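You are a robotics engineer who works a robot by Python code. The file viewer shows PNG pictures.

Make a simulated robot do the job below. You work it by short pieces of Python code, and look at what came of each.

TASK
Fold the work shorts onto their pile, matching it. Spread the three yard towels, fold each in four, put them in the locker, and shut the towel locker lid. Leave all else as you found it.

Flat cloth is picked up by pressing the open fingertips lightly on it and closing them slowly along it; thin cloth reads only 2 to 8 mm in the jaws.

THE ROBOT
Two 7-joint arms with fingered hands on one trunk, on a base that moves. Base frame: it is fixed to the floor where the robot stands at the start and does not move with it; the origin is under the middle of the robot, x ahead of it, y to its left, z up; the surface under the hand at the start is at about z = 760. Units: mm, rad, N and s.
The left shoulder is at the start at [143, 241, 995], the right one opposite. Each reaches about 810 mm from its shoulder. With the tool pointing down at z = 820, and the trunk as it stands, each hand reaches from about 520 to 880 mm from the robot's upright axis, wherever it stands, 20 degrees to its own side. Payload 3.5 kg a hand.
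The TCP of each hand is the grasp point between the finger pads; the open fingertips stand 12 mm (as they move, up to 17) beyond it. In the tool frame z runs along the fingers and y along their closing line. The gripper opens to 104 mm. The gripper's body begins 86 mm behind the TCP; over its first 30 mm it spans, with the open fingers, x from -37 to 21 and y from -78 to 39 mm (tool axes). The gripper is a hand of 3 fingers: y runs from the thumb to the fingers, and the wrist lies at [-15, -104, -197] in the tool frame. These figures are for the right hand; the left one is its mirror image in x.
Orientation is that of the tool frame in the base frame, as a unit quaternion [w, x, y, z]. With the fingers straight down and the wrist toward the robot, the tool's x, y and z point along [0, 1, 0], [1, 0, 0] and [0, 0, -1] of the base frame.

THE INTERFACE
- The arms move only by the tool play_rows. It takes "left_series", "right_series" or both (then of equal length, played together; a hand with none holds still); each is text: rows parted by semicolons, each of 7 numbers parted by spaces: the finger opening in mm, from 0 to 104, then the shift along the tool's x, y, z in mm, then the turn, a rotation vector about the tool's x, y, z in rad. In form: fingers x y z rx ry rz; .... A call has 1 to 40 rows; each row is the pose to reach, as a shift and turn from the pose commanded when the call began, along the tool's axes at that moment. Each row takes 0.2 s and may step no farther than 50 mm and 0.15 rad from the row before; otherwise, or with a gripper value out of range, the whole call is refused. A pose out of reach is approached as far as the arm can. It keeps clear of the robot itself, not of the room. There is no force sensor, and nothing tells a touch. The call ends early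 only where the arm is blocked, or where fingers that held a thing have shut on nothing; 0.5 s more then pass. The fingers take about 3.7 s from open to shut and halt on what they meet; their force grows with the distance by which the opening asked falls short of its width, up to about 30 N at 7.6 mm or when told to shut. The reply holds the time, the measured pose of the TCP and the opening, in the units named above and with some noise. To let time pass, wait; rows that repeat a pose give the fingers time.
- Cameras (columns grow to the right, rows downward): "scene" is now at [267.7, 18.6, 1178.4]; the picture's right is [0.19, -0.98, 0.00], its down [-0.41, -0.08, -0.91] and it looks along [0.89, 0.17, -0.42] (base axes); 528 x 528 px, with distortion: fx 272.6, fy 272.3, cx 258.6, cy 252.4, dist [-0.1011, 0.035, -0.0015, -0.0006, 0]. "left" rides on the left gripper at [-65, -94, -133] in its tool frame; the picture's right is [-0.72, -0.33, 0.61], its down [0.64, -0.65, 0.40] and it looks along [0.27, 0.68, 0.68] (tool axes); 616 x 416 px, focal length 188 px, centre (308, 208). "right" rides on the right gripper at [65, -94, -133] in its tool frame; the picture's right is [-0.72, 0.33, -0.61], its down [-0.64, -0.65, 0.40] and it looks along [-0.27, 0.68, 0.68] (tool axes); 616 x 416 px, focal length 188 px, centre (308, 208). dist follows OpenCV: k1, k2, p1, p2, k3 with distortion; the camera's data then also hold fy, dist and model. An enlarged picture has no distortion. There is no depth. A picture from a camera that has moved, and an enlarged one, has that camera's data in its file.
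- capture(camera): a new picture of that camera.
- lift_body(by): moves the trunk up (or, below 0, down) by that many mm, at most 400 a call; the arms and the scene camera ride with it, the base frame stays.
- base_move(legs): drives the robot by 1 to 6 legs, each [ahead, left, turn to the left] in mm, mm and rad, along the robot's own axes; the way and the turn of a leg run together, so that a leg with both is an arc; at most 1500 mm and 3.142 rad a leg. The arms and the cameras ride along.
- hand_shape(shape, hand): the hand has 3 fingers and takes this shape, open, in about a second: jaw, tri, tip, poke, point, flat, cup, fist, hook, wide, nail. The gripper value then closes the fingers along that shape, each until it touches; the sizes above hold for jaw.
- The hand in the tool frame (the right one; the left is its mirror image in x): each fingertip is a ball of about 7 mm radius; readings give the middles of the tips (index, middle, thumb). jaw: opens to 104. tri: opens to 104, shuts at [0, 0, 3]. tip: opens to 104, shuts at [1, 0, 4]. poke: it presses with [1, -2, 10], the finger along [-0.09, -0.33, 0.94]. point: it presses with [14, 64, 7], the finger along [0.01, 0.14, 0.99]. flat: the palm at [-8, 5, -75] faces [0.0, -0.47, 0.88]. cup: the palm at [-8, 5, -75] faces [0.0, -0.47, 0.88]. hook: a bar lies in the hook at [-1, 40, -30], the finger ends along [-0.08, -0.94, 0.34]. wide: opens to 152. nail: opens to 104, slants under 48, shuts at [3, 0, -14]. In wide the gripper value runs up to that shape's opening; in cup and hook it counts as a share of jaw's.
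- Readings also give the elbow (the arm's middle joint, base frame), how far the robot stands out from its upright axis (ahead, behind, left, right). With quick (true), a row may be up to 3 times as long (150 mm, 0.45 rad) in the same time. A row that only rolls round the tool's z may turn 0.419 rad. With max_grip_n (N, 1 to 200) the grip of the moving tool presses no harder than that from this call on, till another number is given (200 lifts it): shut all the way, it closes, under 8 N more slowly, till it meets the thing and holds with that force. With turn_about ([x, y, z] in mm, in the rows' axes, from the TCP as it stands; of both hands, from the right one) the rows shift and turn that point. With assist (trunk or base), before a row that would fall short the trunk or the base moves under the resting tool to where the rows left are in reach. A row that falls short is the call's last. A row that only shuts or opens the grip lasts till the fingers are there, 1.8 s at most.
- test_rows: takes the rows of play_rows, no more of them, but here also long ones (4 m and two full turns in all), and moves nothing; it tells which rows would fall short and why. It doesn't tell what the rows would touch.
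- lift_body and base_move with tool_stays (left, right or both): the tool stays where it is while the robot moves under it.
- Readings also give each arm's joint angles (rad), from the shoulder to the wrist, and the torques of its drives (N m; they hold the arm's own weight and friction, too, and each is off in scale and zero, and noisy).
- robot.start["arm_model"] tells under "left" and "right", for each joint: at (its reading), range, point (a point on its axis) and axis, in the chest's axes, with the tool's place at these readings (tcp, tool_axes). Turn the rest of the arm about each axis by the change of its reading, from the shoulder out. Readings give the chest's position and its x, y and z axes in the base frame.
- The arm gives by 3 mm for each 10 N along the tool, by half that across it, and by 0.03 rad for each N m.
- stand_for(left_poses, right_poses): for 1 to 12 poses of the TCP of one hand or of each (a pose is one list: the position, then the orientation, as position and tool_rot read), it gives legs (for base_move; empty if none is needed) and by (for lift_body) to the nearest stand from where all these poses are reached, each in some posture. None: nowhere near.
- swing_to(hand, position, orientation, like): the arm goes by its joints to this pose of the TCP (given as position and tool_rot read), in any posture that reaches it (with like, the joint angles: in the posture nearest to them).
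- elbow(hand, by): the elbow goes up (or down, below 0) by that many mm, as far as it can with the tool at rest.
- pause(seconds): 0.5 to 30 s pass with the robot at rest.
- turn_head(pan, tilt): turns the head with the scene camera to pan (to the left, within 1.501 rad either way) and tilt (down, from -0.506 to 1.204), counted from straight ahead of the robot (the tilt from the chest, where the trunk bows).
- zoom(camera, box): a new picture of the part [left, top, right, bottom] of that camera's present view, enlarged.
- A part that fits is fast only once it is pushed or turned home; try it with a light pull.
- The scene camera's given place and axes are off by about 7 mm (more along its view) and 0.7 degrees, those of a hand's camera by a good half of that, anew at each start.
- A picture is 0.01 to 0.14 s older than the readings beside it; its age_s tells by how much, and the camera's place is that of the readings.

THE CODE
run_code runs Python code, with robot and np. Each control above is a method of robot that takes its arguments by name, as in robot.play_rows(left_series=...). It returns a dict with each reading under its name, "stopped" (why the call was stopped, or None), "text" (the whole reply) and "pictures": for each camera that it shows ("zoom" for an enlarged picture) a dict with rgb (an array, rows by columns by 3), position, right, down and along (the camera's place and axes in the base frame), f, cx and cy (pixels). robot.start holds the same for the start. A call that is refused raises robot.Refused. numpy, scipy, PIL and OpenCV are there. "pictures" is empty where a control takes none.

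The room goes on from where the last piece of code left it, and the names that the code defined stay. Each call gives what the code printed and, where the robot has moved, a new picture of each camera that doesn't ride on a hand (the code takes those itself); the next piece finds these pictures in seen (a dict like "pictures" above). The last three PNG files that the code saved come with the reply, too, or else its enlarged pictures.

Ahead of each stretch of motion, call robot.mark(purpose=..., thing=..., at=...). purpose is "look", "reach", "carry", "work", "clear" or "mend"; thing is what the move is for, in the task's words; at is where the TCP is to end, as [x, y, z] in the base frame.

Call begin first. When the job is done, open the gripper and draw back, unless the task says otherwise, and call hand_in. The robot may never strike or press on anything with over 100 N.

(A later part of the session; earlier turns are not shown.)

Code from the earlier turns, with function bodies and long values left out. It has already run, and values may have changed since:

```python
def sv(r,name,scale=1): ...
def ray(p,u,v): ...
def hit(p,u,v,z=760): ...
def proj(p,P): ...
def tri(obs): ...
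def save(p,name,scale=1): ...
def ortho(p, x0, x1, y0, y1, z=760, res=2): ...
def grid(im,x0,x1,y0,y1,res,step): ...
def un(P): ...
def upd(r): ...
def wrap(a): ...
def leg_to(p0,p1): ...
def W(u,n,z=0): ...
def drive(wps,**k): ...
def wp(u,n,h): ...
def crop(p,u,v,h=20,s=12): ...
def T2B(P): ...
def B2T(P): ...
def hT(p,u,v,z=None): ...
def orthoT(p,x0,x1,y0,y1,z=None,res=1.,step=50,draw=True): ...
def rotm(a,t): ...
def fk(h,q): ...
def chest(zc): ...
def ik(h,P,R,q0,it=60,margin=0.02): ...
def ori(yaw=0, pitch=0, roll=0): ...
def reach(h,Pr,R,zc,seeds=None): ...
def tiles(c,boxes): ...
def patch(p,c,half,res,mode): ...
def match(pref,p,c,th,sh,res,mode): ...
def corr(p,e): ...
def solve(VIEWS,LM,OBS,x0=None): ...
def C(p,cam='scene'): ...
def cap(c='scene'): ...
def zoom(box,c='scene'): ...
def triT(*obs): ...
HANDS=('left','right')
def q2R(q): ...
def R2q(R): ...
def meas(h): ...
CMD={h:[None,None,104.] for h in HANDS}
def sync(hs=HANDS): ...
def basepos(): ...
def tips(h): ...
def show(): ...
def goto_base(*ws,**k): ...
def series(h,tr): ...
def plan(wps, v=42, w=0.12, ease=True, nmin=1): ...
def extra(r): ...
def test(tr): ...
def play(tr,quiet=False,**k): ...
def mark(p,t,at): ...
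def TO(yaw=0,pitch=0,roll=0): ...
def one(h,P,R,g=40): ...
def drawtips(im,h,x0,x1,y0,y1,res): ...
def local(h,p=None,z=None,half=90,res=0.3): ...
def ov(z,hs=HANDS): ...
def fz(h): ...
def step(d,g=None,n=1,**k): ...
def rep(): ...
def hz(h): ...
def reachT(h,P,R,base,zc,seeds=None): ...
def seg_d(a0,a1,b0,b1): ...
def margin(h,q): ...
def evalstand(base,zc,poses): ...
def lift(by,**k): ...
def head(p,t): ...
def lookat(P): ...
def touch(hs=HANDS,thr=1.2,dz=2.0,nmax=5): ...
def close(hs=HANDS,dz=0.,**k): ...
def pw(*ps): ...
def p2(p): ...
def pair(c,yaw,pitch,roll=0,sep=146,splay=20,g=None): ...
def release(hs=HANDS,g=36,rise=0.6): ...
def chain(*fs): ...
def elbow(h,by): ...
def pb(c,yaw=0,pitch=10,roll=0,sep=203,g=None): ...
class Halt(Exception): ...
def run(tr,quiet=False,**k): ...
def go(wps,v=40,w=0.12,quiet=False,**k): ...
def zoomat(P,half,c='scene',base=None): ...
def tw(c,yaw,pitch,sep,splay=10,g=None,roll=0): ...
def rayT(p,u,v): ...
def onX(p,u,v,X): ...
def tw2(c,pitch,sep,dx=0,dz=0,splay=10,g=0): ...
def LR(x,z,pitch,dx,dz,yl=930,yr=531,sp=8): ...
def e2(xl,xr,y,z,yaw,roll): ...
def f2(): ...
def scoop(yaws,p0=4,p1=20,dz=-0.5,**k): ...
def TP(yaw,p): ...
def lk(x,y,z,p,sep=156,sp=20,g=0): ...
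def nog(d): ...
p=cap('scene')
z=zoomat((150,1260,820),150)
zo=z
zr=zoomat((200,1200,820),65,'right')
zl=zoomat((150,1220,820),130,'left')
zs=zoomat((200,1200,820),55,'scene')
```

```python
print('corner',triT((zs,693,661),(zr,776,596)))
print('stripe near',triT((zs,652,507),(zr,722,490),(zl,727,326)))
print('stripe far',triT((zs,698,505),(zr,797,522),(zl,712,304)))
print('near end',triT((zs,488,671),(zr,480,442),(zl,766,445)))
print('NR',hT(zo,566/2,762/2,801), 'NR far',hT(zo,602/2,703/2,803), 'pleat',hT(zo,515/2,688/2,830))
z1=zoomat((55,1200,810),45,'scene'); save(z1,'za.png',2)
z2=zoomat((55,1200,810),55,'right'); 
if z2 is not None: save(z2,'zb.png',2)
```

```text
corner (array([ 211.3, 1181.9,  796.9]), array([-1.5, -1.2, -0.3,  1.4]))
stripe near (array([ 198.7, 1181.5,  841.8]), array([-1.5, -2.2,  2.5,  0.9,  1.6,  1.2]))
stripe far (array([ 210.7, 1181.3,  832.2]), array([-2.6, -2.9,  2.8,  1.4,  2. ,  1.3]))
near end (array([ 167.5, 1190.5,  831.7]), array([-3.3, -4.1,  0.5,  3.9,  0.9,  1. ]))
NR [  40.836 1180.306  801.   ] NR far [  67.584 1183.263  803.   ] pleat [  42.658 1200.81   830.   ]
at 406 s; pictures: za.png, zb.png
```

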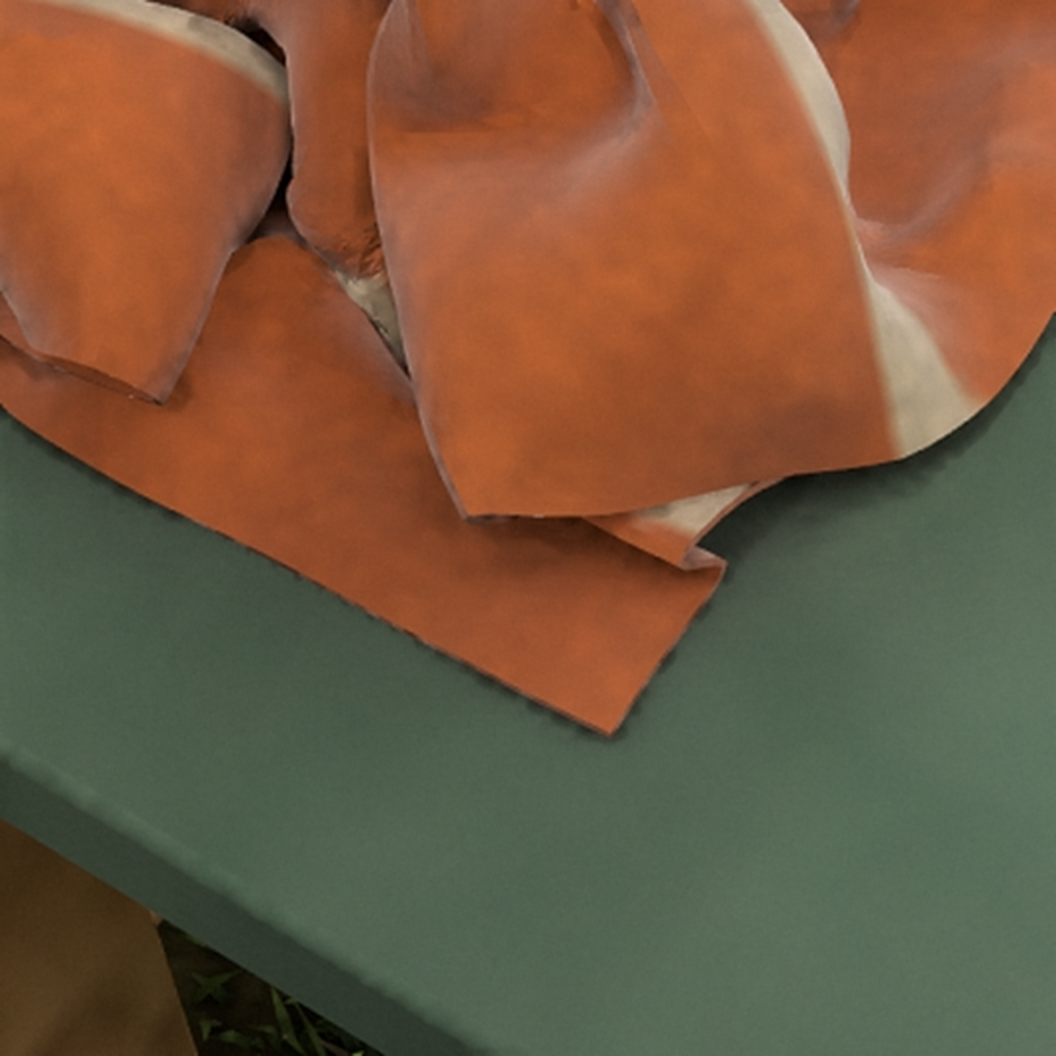

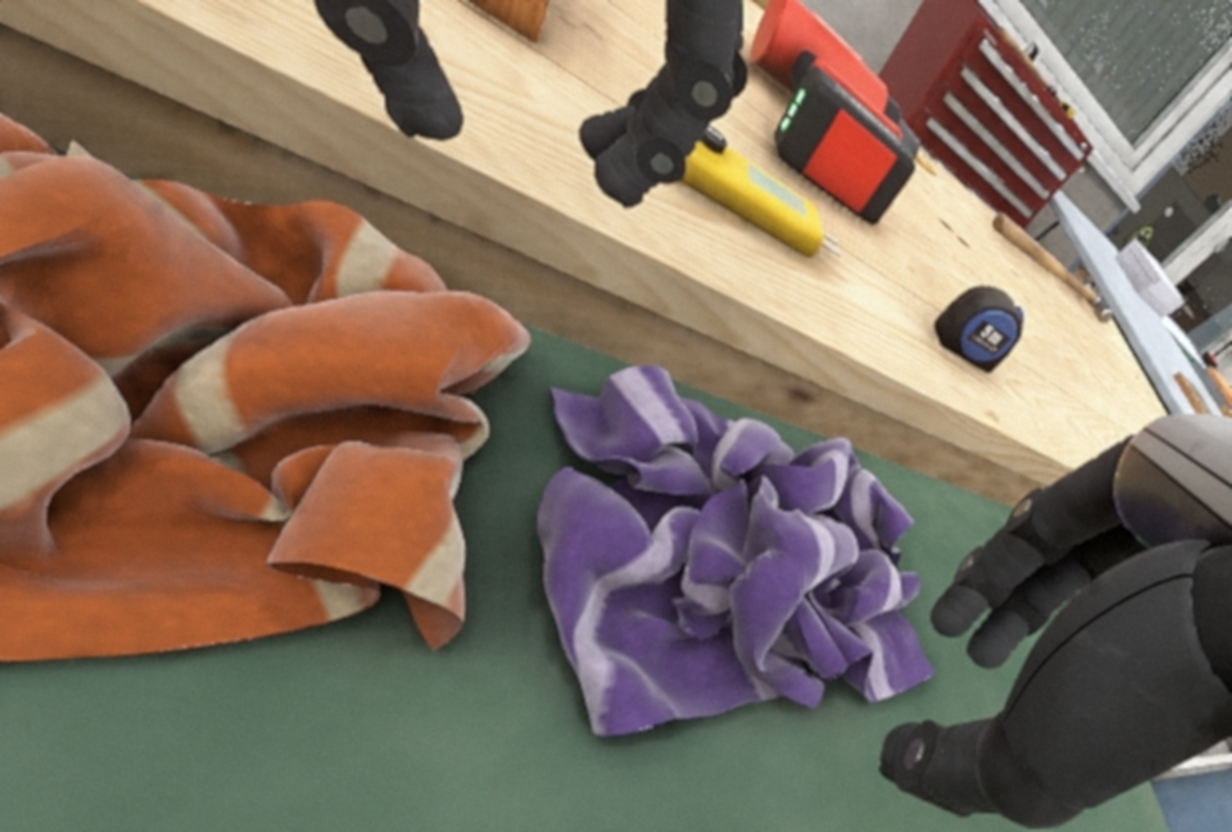

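```python
print('curl',triT((zs,556,630),(zr,676,487)))
def TR(yaw,roll,p=0): return rotm([0,0,1],np.radians(yaw))@ori(0,p,roll)
RR=TR(28,40); Pr=np.array([213,1195,823.]); 
hov=Pr-RR[:,2]*50
print(hov, evalstand((-334.3,852.9,31.5),1147,[{'left':(np.array([44,1184,810.]),TP(60,14)),'right':(Pr,RR)}]))
tr=plan({'left':[((110,1215,925),TP(35,6),26),((32,1162,850),TP(60,1),24)],'right':[((270,1120,915),TR(40,20),26),(hov,RR,22)]},v=42); r=test(tr)
mark('reach','orange yard towel',(125,1165,850))
run(tr)
a=local('left',z=802,half=70,res=0.25); save(a,'loc.png')
zr=hz('right'); save(zr,'za.png',2)
zs=zoomat((200,1185,830),60,'scene'); save(zs,'zc.png',2)
```

```text
curl (array([ 192.1, 1194.8,  815. ]), array([-3.3, -3.2, -1.1,  3.4]))
[ 228.089 1166.623  861.302] ['0.03,e1.9/0.76,e1.3 d232']
every row is in reach
left fingertips at the last pose, as now bent (base frame): [[1892.0, 173.0, 847.0], [1906.0, 183.0, 847.0], [1871.0, 214.0, 847.0]]
right fingertips at the last pose, as now bent (base frame): [[1813.0, -6.0, 862.0], [1800.0, -7.0, 851.0], [1806.0, 39.0, 859.0]]
left [  31.9 1161.8  850.6] err [-0.1 -0.2  0.6] rot [ 0.2 -0.1 -0. ] grip 24.0 tipz [847.1 845.6 847.9] elb [-181. 1313. 1072.] q [ 1.51  0.33 -1.67  1.98  0.73 -1.87  2.1 ]
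right [ 227.9 1167.4  861.4] err [-0.1  0.8  0.1] rot [-0.3 -0.1  0.1] grip 23.4 tipz [862.2 850.6 859.2] elb [ 131.  726. 1006.] q [ 1.2   0.47 -1.18  1.44  0.82 -0.73  1.26]
base [-334.5  853.3   31.6] chest 1147.6 t 408.7
at 409 s; pictures: scene, loc.png, za.png, zc.png
```

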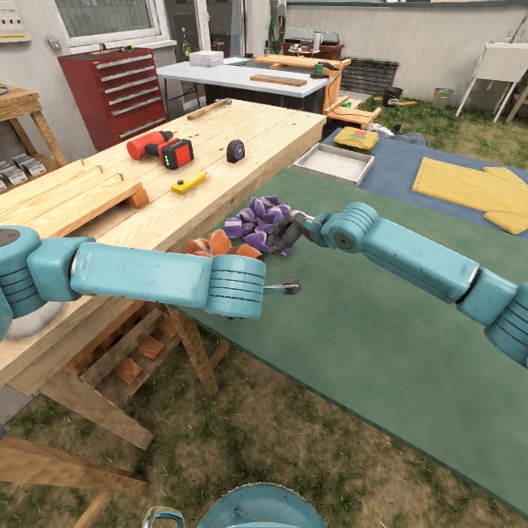

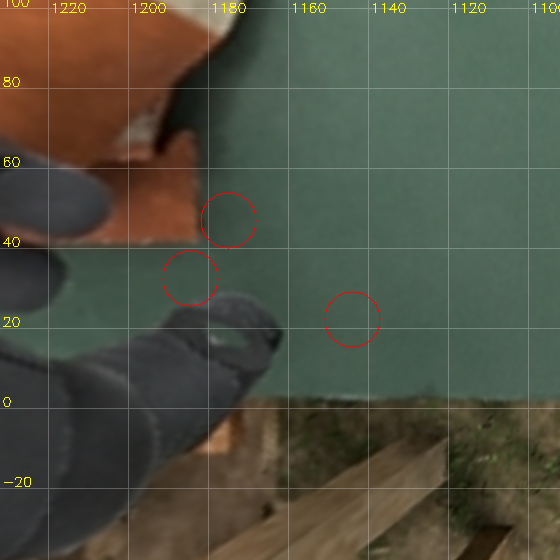

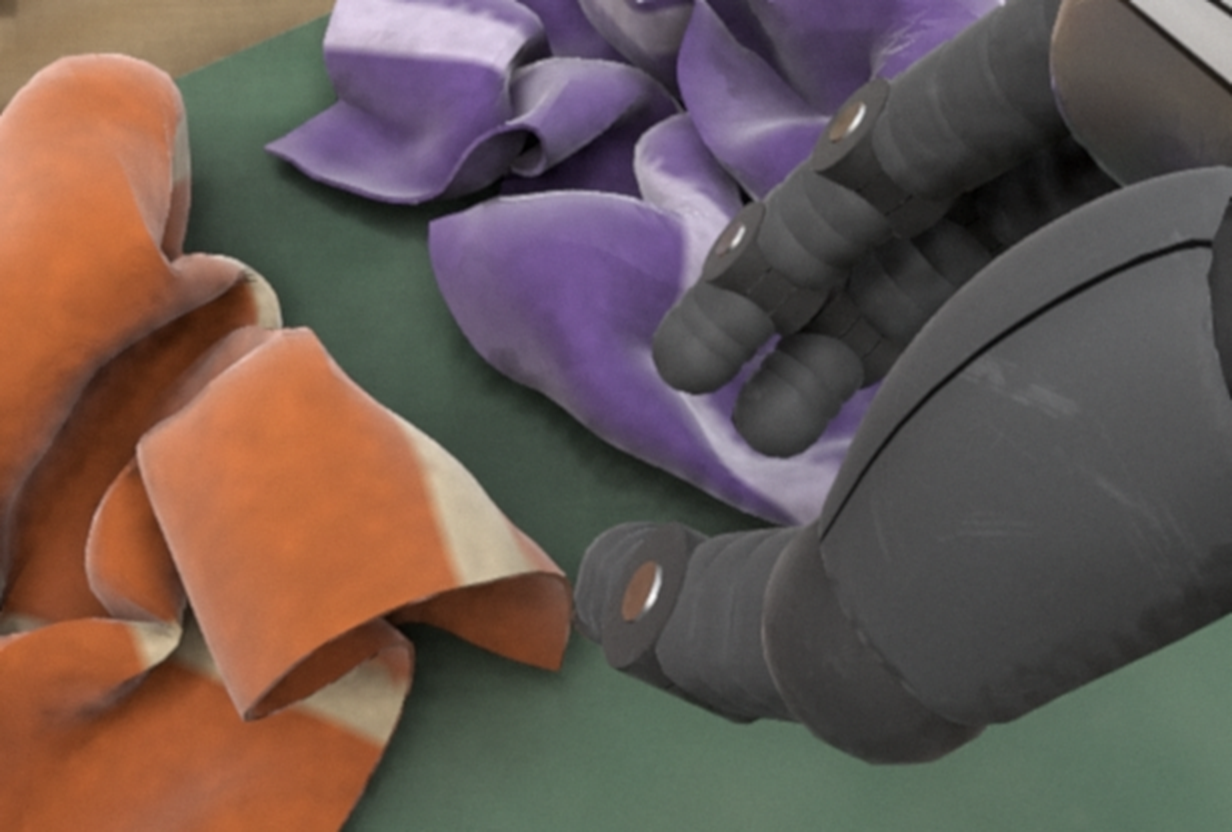

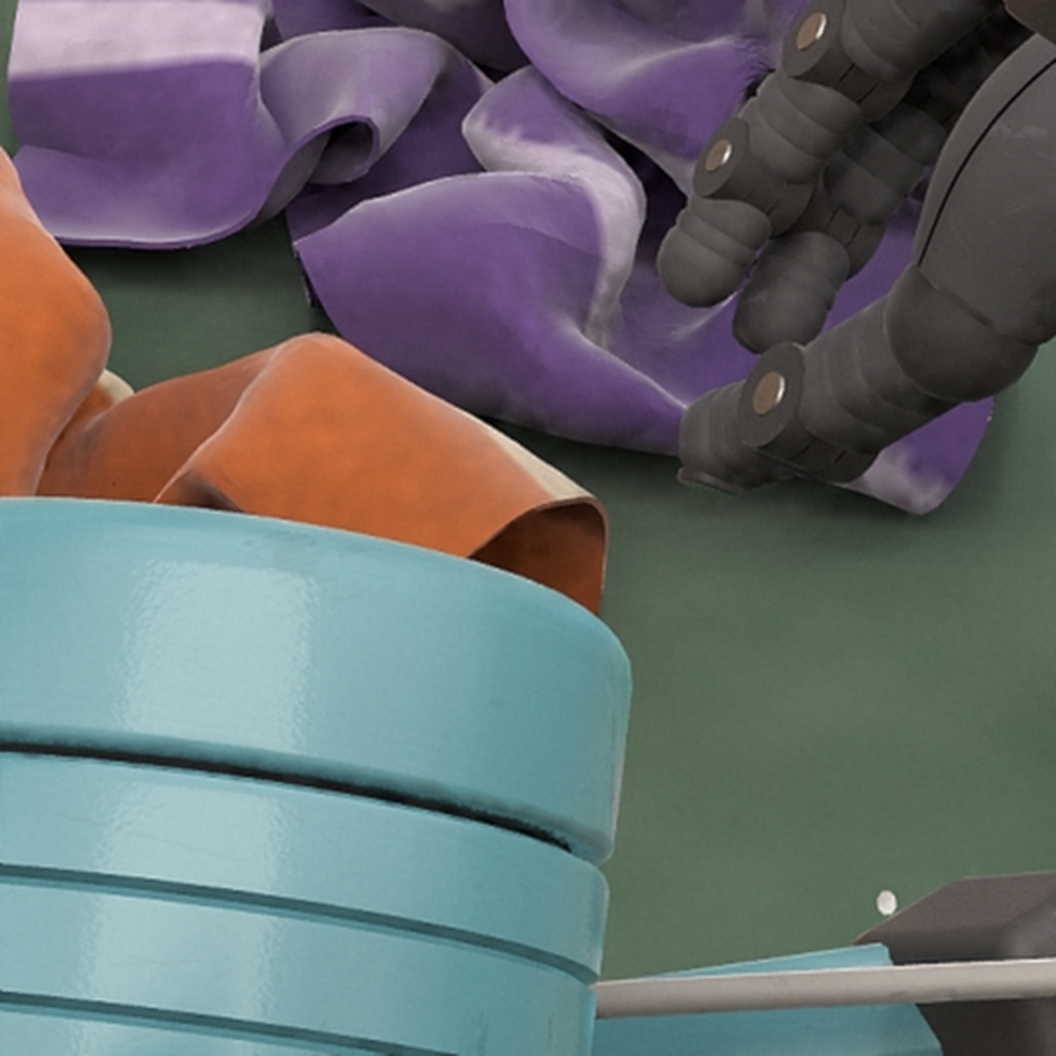

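```python
print('corner',hT(zr,558/2,670/2,801))
print('stripe near',triT((zs,549,506),(zr,460,585),(zl,727,326)))
print('stripe far',triT((zs,596,500),(zr,553,571),(zl,712,304)))
print('foot',hT(zr,425/2,625/2,801), 'curl',hT(zr,412/2,650/2,815))
print(tips('right').round(1))
```

```text
corner [ 208.868 1179.66   801.   ]
stripe near (array([ 198.3, 1182. ,  840.9]), array([ 0.7, -2.1,  3. , -2.2,  1.5,  2.5]))
stripe far (array([ 212.5, 1181.6,  829. ]), array([ 1. ,  0.6,  0.7, -3.2,  1. ,  1. ]))
foot [ 196.921 1201.757  801.   ] curl [ 190.732 1191.952  815.   ]
[[ 240.2 1181.3  862.2]
 [ 247.5 1170.8  850.6]
 [ 210.5 1160.6  859.2]]
at 409 s; pictures: none, as the robot has not moved
```

```python
mark('reach','orange yard towel',(130,1190,815))
Lp=[((35,1168,821),None,24),((44.5,1185,816),None,24),((45,1186,809.5),None,24)]
Rp=[((227,1172,828),None,22),((217,1192,822),None,22),((216,1194,821),None,22)]
go({'left':Lp,'right':Rp},v=16,quiet=True); rep(); print(tips('left').round(1),tips('right').round(1))
zl=hz('left'); zr=hz('right'); save(np.hstack([zl['rgb'],zr['rgb']]),'h0.png',1.3)
```

```text
l cmd 809.5 z 812.5 err [ 0.7 -0.1  3. ] g 24.0 tq [ 9.   0.1 -0. ] | r cmd 821.0 z 821.2 err [-0.8  0.4  0.2] g 23.4 tq [12.2  3.6  0.8]
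[[  60.6 1198.9  809. ]
 [  46.2 1208.4  807.5]
 [  35.8 1167.5  808.9]] [[ 227.4 1208.3  822. ]
 [ 234.8 1197.8  810.4]
 [ 197.7 1187.7  819. ]]
at 410 s; pictures: scene, h0.png
```

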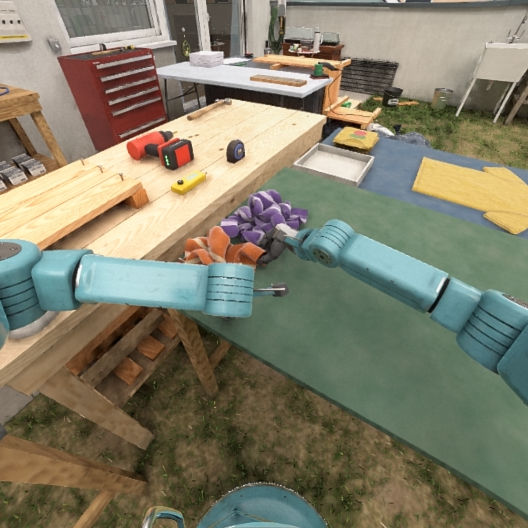

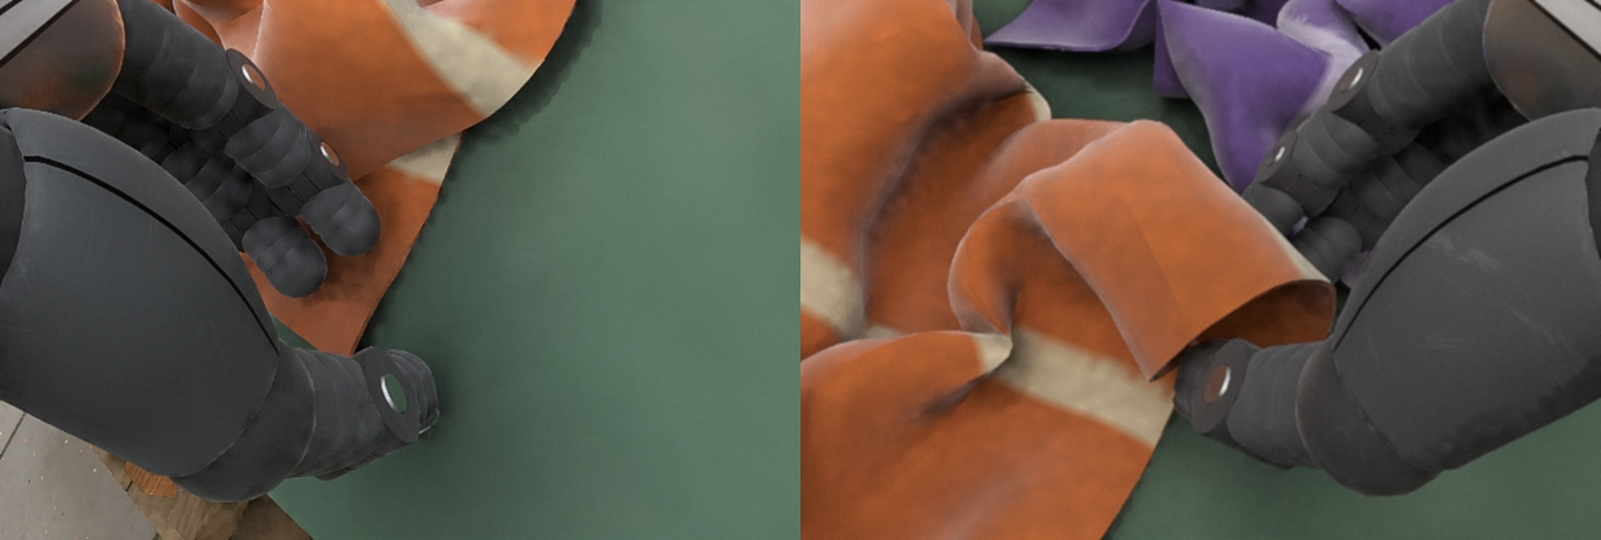

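```python
n=5; tr={'left':[],'right':[]}
for i in range(n+1):
    f=min(1,(i+1)/n)
    tr['left'].append((CMD['left'][0],TP(60,1+5*f*f),24*(1-f)))
    tr['right'].append((CMD['right'][0]+np.array([-2,-1,0])*f,CMD['right'][1],22*(1-f)))
run(tr); print(tips('left').round(1),tips('right').round(1))
zl=hz('left'); zr=hz('right'); save(np.hstack([zl['rgb'],zr['rgb']]),'h0.png',1.3)
```

```text
STOPPED: stopped in row 6 (left hand): the held thing left the tool; the commanded pose is now the measured one
!! ended early
left [  45.8 1186.5  813.1] err [0.8 0.5 3.6] rot [ 0.1 -0.2  0. ] grip 0.0 tipz [809.7 808.4 814.6] elb [-186. 1312. 1053.] q [ 1.46  0.33 -1.75  1.89  0.57 -1.8   2.09]
right [ 213.2 1193.9  821. ] err [-0.8  0.9  0. ] rot [-0.3 -0.1  0.1] grip 3.0 tipz [822.4 814.1 820.7] elb [117. 753. 988.] q [ 1.16  0.36 -1.21  1.31  0.74 -0.66  1.29]
base [-334.5  853.3   31.6] chest 1147.3 t 412.5
Traceback (most recent call last):
  File "code145", line 6, in <module>
    run(tr); print(tips('left').round(1),tips('right').round(1))
    ~~~^^^^
  File "code78", line 6, in run
    if not play(tr,quiet=quiet,**k): raise Halt('ended early')
                                     ^^^^^^^^^^^^^^^^^^^^^^^^^
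Halt: ended early
at 413 s; pictures: scene
```

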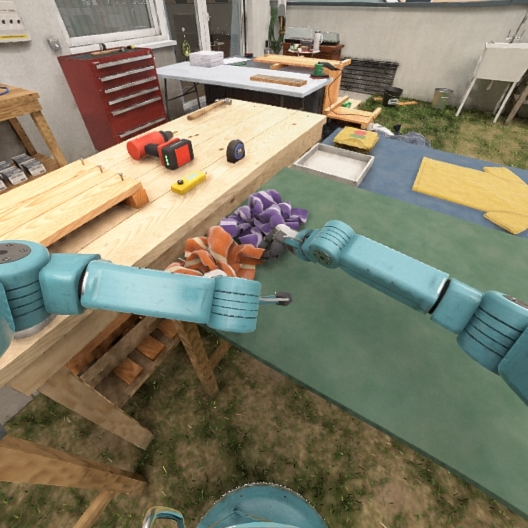

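```python
sync()
for h in HANDS: CMD[h][2]=0
print(tips('left').round(1),tips('right').round(1))
zl=hz('left'); zr=hz('right'); save(np.hstack([zl['rgb'],zr['rgb']]),'h0.png',1.3)
pr=cap('right'); save(pr,'r.png',2)
z=zoomat((45,1186,812),35,'right'); 
if z is not None: save(z,'za.png',2)
```

```text
[[  52.8 1185.7  809.7]
 [  38.  1193.8  808.4]
 [  50.8 1194.   814.6]] [[ 215.5 1202.4  822.4]
 [ 219.9 1188.5  814.1]
 [ 210.3 1191.9  820.7]]
at 416 s; pictures: h0.png, r.png, za.png
```

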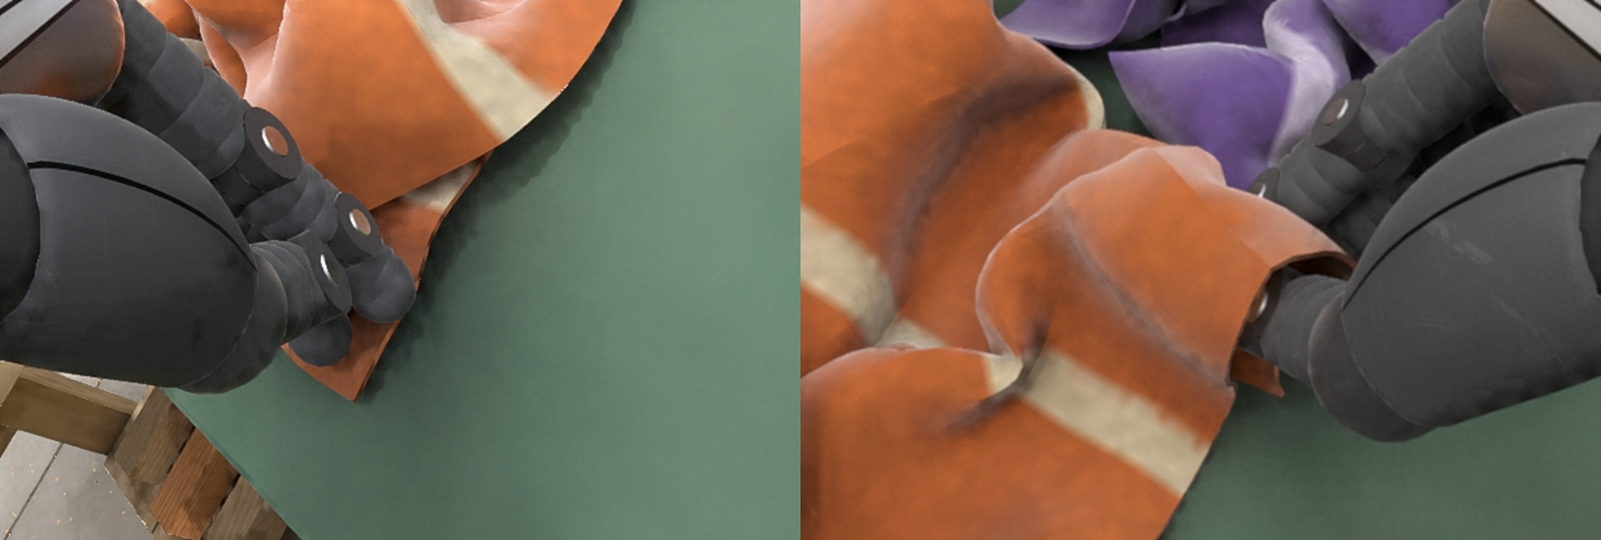

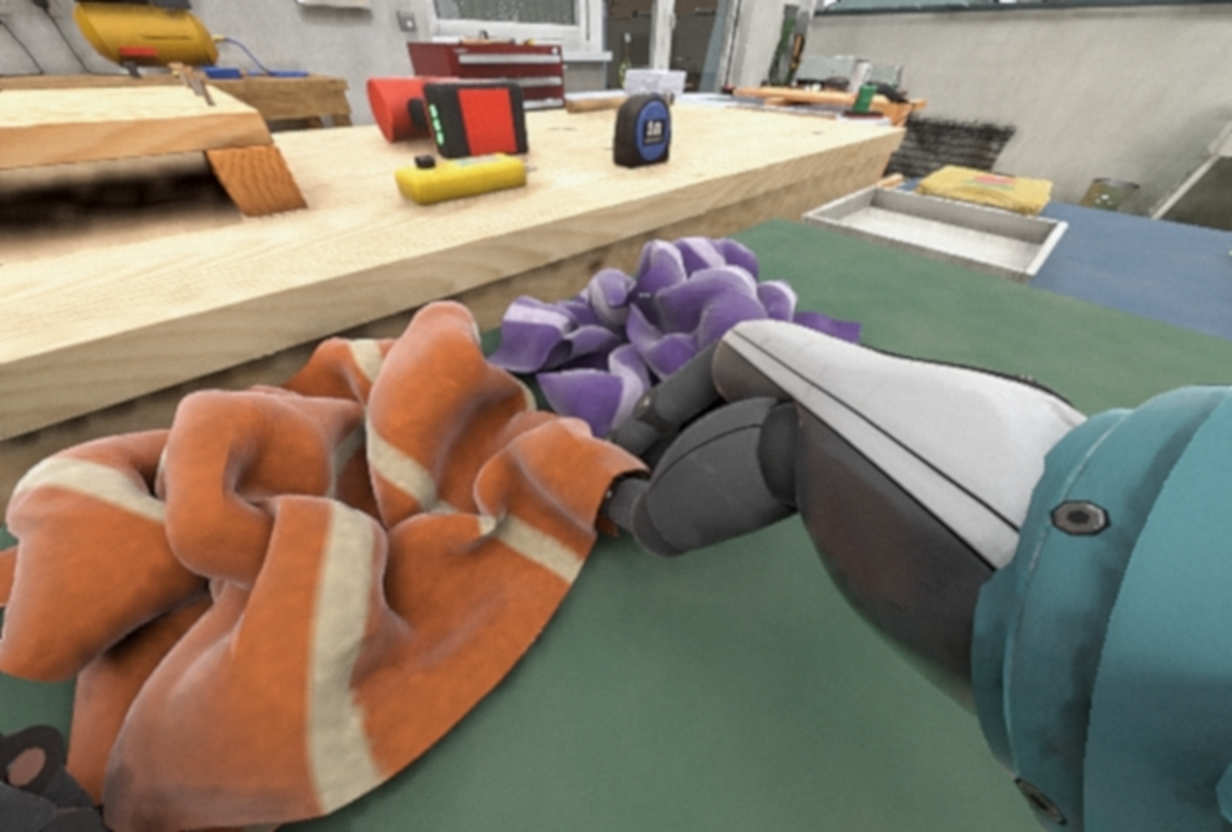

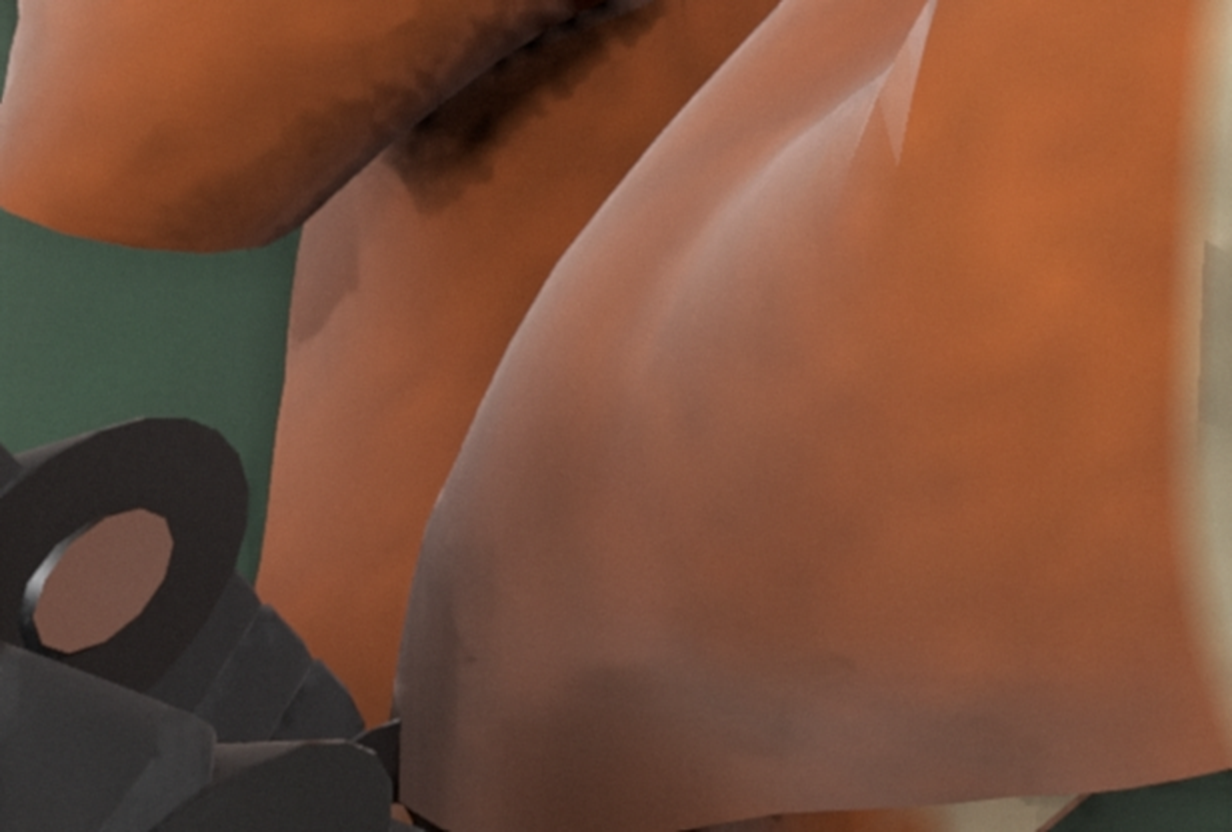

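```python
mark('mend','orange yard towel',(38,1190,824))
tr=plan({'left':[((42,1184,822),TP(62,0),10),((36,1184,824),TP(66,0),30)]},v=2.6,w=0.05,ease=False); print(len(tr['left']))
run(tr)
a=local('left',z=802,half=70,res=0.25); save(a,'loc.png')
save(hz('left'),'za.png',1.5)
print(robot.start['arm_model']['left'] if False else '')
```

```text
7
left [  36.3 1184.7  823.3] err [ 0.3  0.7 -0.7] rot [0.  0.  0.1] grip 30.9 tipz [818.5 818.9 821.1] elb [-190. 1315. 1053.] q [ 1.44  0.35 -1.65  1.88  0.7  -1.84  2.11]
right [ 213.5 1193.9  820.9] err [ 0.2 -0.  -0.1] rot [0. 0. 0.] grip 1.5 tipz [821.8 813.2 820.2] elb [117. 753. 988.] q [ 1.15  0.36 -1.21  1.31  0.74 -0.66  1.29]
base [-334.5  853.3   31.6] chest 1147.3 t 417.5
at 417 s; pictures: scene, loc.png, za.png
```

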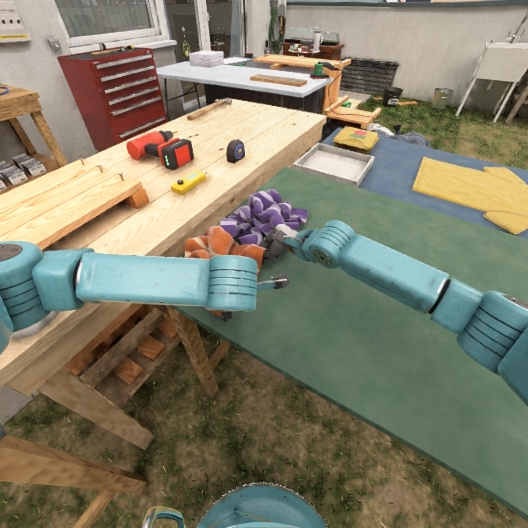

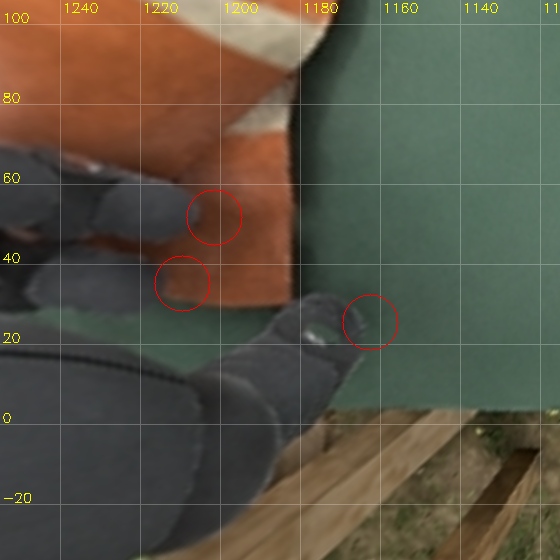

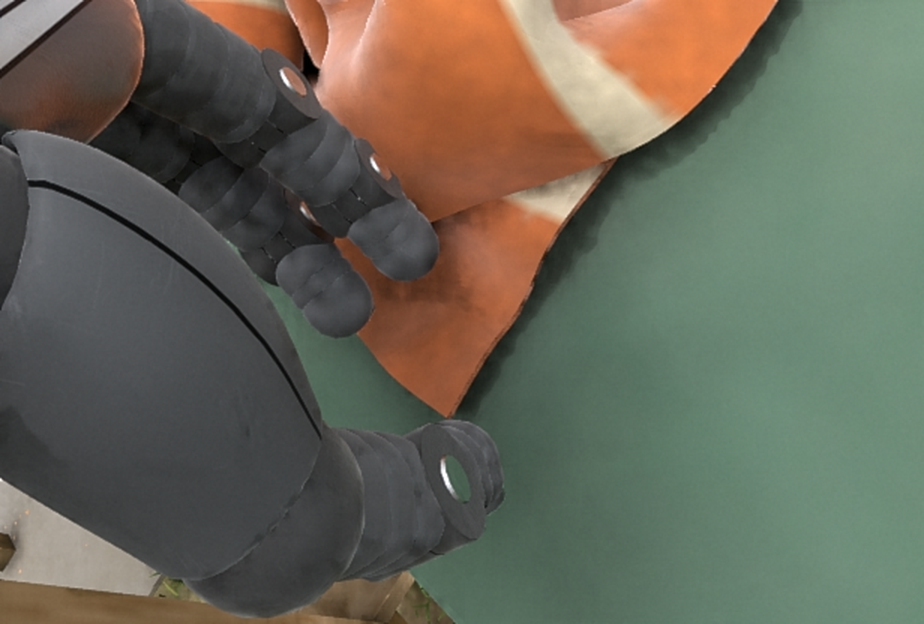

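```python
mark('reach','orange yard towel',(47,1211,809.5))
go({'left':[((40,1196,818),None,28),((47,1210,817),None,28),((47,1210,809.5),None,28)]},v=14,quiet=True); rep(); print(tips('left').round(1))
z0=hz('left')
close(('left',)); print(tips('left').round(1))
z1=hz('left'); save(np.hstack([z0['rgb'],z1['rgb']]),'h0.png',1.3)
```

```text
l cmd 809.5 z 811.7 err [0.5 0.8 2.2] g 30.0 tq [9.2 0.5 0.2] | r cmd 821.0 z 821.4 err [-0.1 -0.3  0.4] g 1.5 tq [12.5  3.4  0.8]
[[  60.8 1225.9  808.1]
 [  45.8 1234.3  809. ]
 [  38.9 1190.3  809.3]]
left [  47.3 1210.1  809.9] err [0.3 0.1 0.4] rot [0.2 0.  0. ] grip 1.8 tipz [810.7 808.4 816.3] elb [-198. 1321. 1051.] q [ 1.44  0.38 -1.66  1.81  0.66 -1.76  2.05]
right [ 213.4 1193.7  821. ] err [ 0.2 -0.1  0. ] rot [0. 0. 0.] grip 1.5 tipz [821.9 813.3 820.3] elb [117. 753. 988.] q [ 1.15  0.36 -1.21  1.31  0.74 -0.66  1.29]
base [-334.5  853.3   31.6] chest 1147.3 t 420.9
[[  53.2 1205.2  810.7]
 [  38.3 1218.   808.4]
 [  51.7 1220.   816.3]]
at 421 s; pictures: scene, h0.png
```

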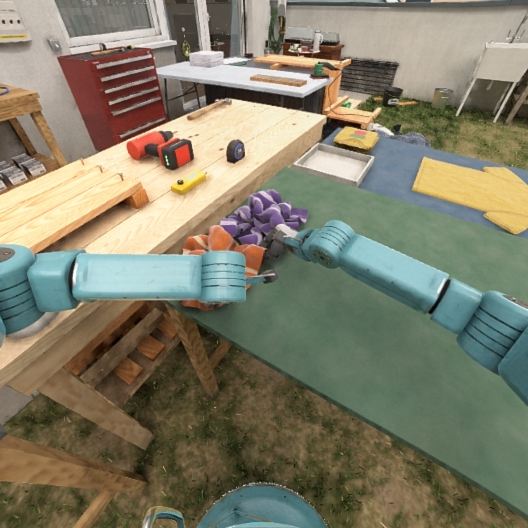

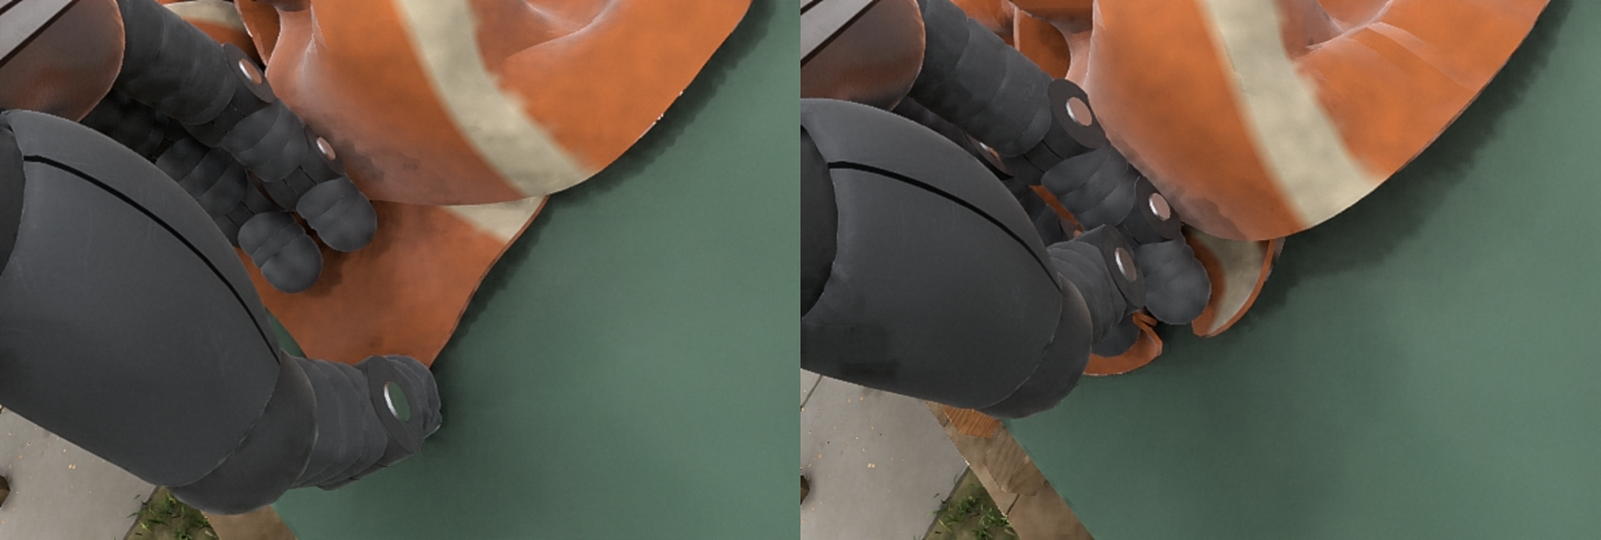

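```python
mark('work','orange yard towel: lift and spread',(125,1175,870))
tr=plan({'left':[((44,1196,862),TP(60,3),0)],'right':[((216,1172,868),TR(35,28),0)]},v=20)
play(tr); print(tips('left').round(1))
zl=hz('left'); zr=hz('right'); save(np.hstack([zl['rgb'],zr['rgb']]),'h0.png',1.3)
```

```text
left [  43.8 1196.4  861.8] err [-0.2  0.4 -0.2] rot [-0.2 -0.1 -0.1] grip 0.0 tipz [862.6 860.5 868.1] elb [-195. 1328. 1077.] q [ 1.52  0.4  -1.63  1.96  0.7  -1.83  2.  ]
right [ 216.4 1171.6  867.6] err [ 0.4 -0.4 -0.4] rot [-0.2  0.2  0.1] grip 0.6 tipz [866.6 860.3 866.3] elb [ 139.  751. 1030.] q [ 1.32  0.41 -1.25  1.41  0.88 -0.89  1.12]
base [-334.5  853.3   31.6] chest 1147.2 t 422.4
[[  47.4 1190.6  862.6]
 [  33.  1202.4  860.5]
 [  48.1 1208.2  868.1]]
at 422 s; pictures: scene, h0.png
```

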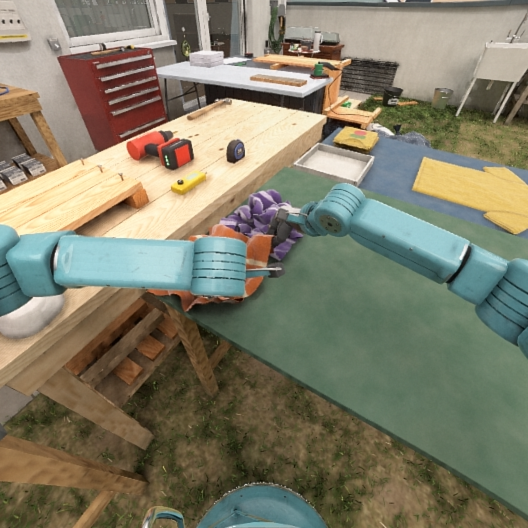

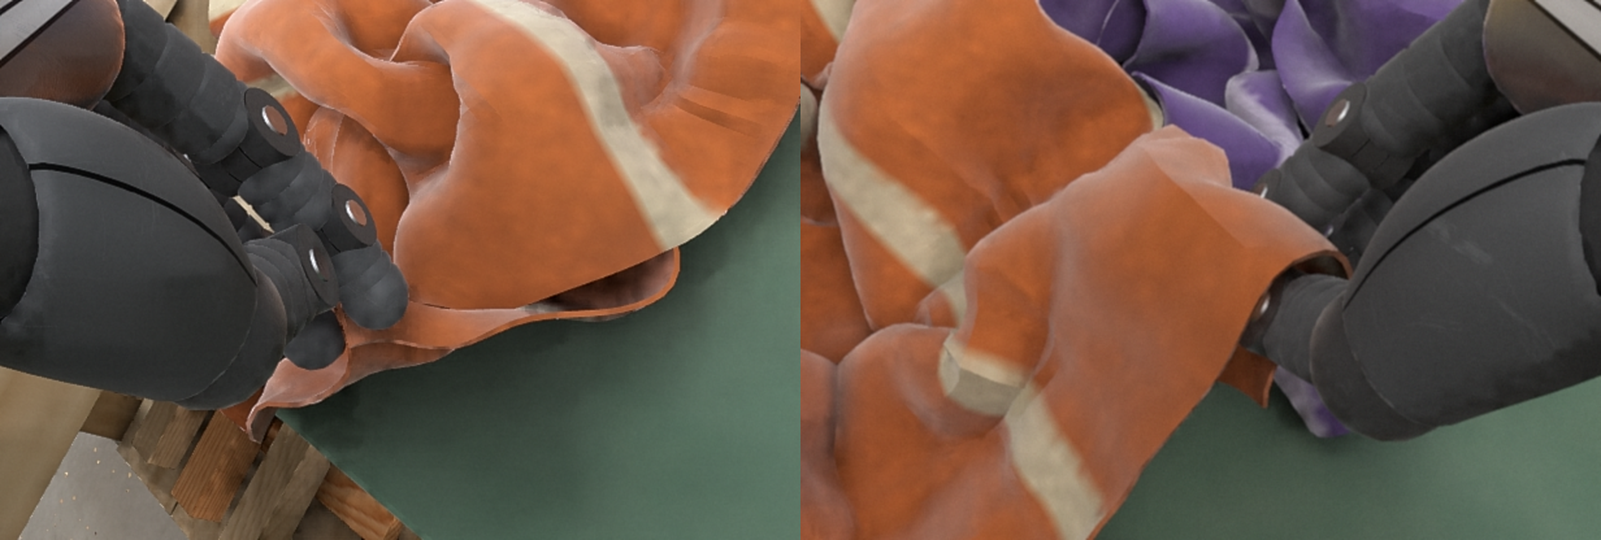

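```python
w2={'left':((66,1200,985),TP(45,16),0),'right':((222,1065,990),TR(42,10,16),0)}
w3=tw((165,1100,1108),31.6,35,290,g=0)
tr=plan(pw(w2,w3),v=36); r=test(tr)
ok=play(tr)
p=cap('scene'); save(p,'s.png',2)
zl=hz('left'); zr=hz('right'); save(np.hstack([zl['rgb'],zr['rgb']]),'h0.png',1.3)
```

```text
every row is in reach
left fingertips at the last pose, as now bent (base frame): [[1911.0, 119.0, 1105.0], [1928.0, 116.0, 1108.0], [1917.0, 109.0, 1120.0]]
right fingertips at the last pose, as now bent (base frame): [[1635.0, 80.0, 1107.0], [1617.0, 77.0, 1110.0], [1626.0, 85.0, 1107.0]]
STOPPED: stopped in row 7 (left hand): the held thing left the tool; the commanded pose is now the measured one
!! ended early
left [  72.4 1203.7 1013.9] err [-16.6 -19.8 -94.1] rot [-11.3   9.3  16.9] grip 0.0 tipz [1013.6 1013.5 1020.8] elb [-208. 1348. 1163.] q [ 1.82  0.48 -1.58  2.17  0.65 -1.79  1.71]
right [ 225.6 1042.2 1018.4] err [-15.4  65.7 -89.6] rot [-0.2 18.4  2. ] grip 0.3 tipz [1016.8 1016.1 1017.1] elb [ 158.  638. 1100.] q [ 1.51  0.82 -1.22  2.11  0.66 -1.26  1.18]
base [-334.5  853.3   31.6] chest 1147.5 t 424.3
at 425 s; pictures: scene, s.png, h0.png
```

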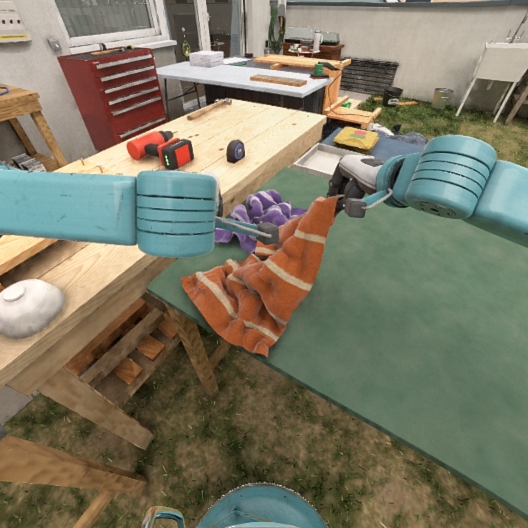

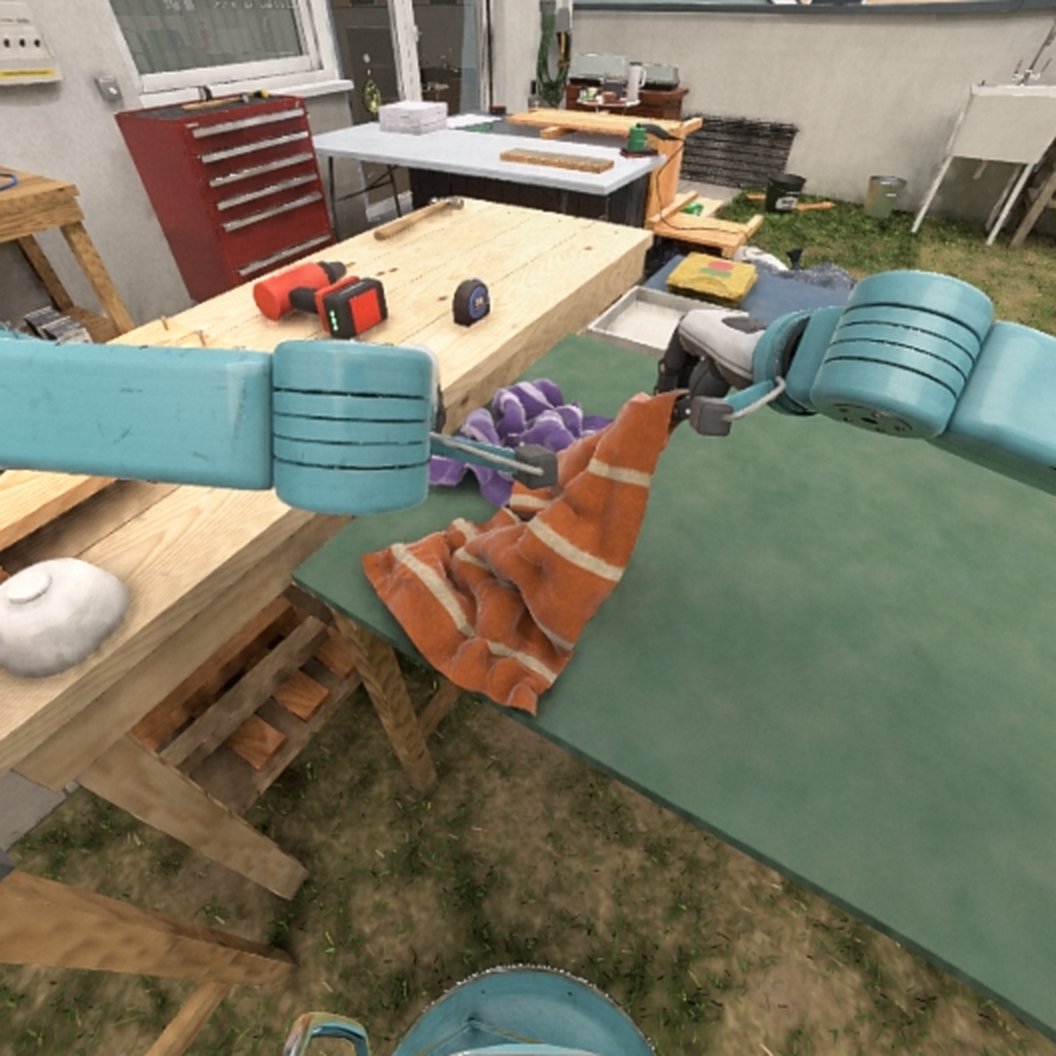

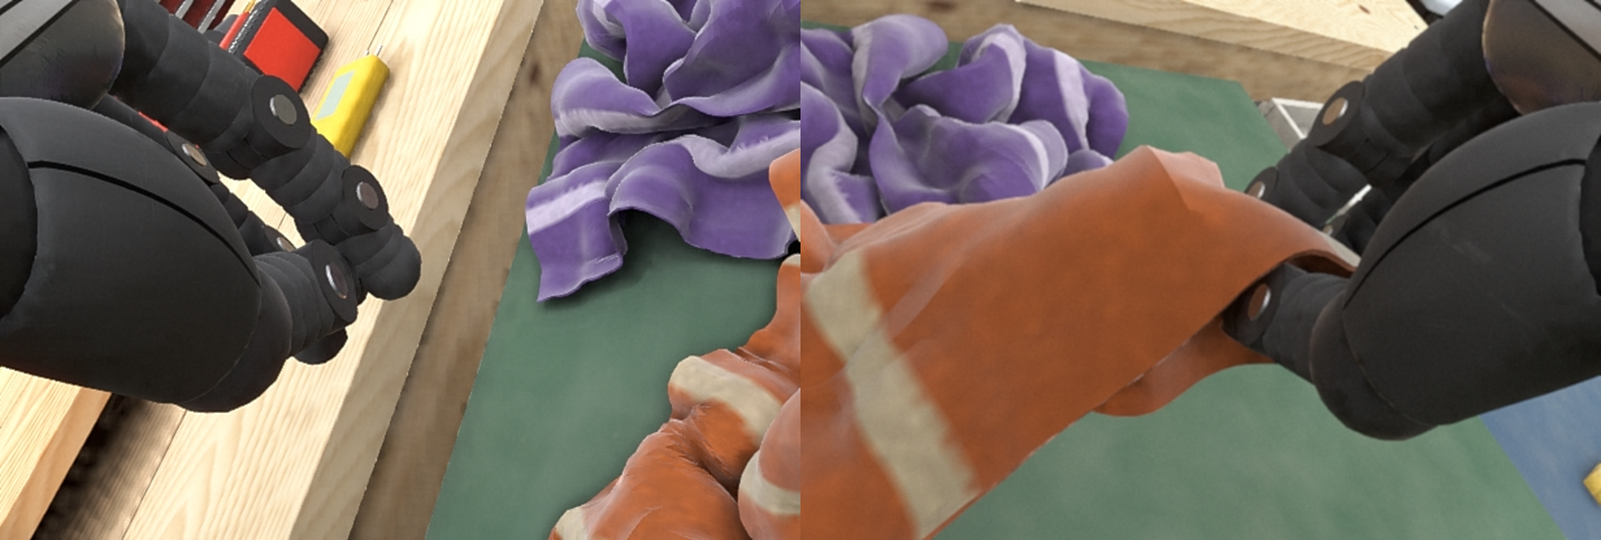

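```python
sync()
for h in HANDS: CMD[h][2]=0
zs=zoomat((25,1040,810),70,'scene'); save(zs,'zc.png',2)
save(orthoT(zs,-40,110,960,1130,z=802,res=0.2,step=10),'o.png')
pr=cap('right'); pl=cap('left'); save(np.vstack([pl['rgb'],pr['rgb']]),'r.png',1.6)
```

```text
at 425 s; pictures: zc.png, o.png, r.png
```

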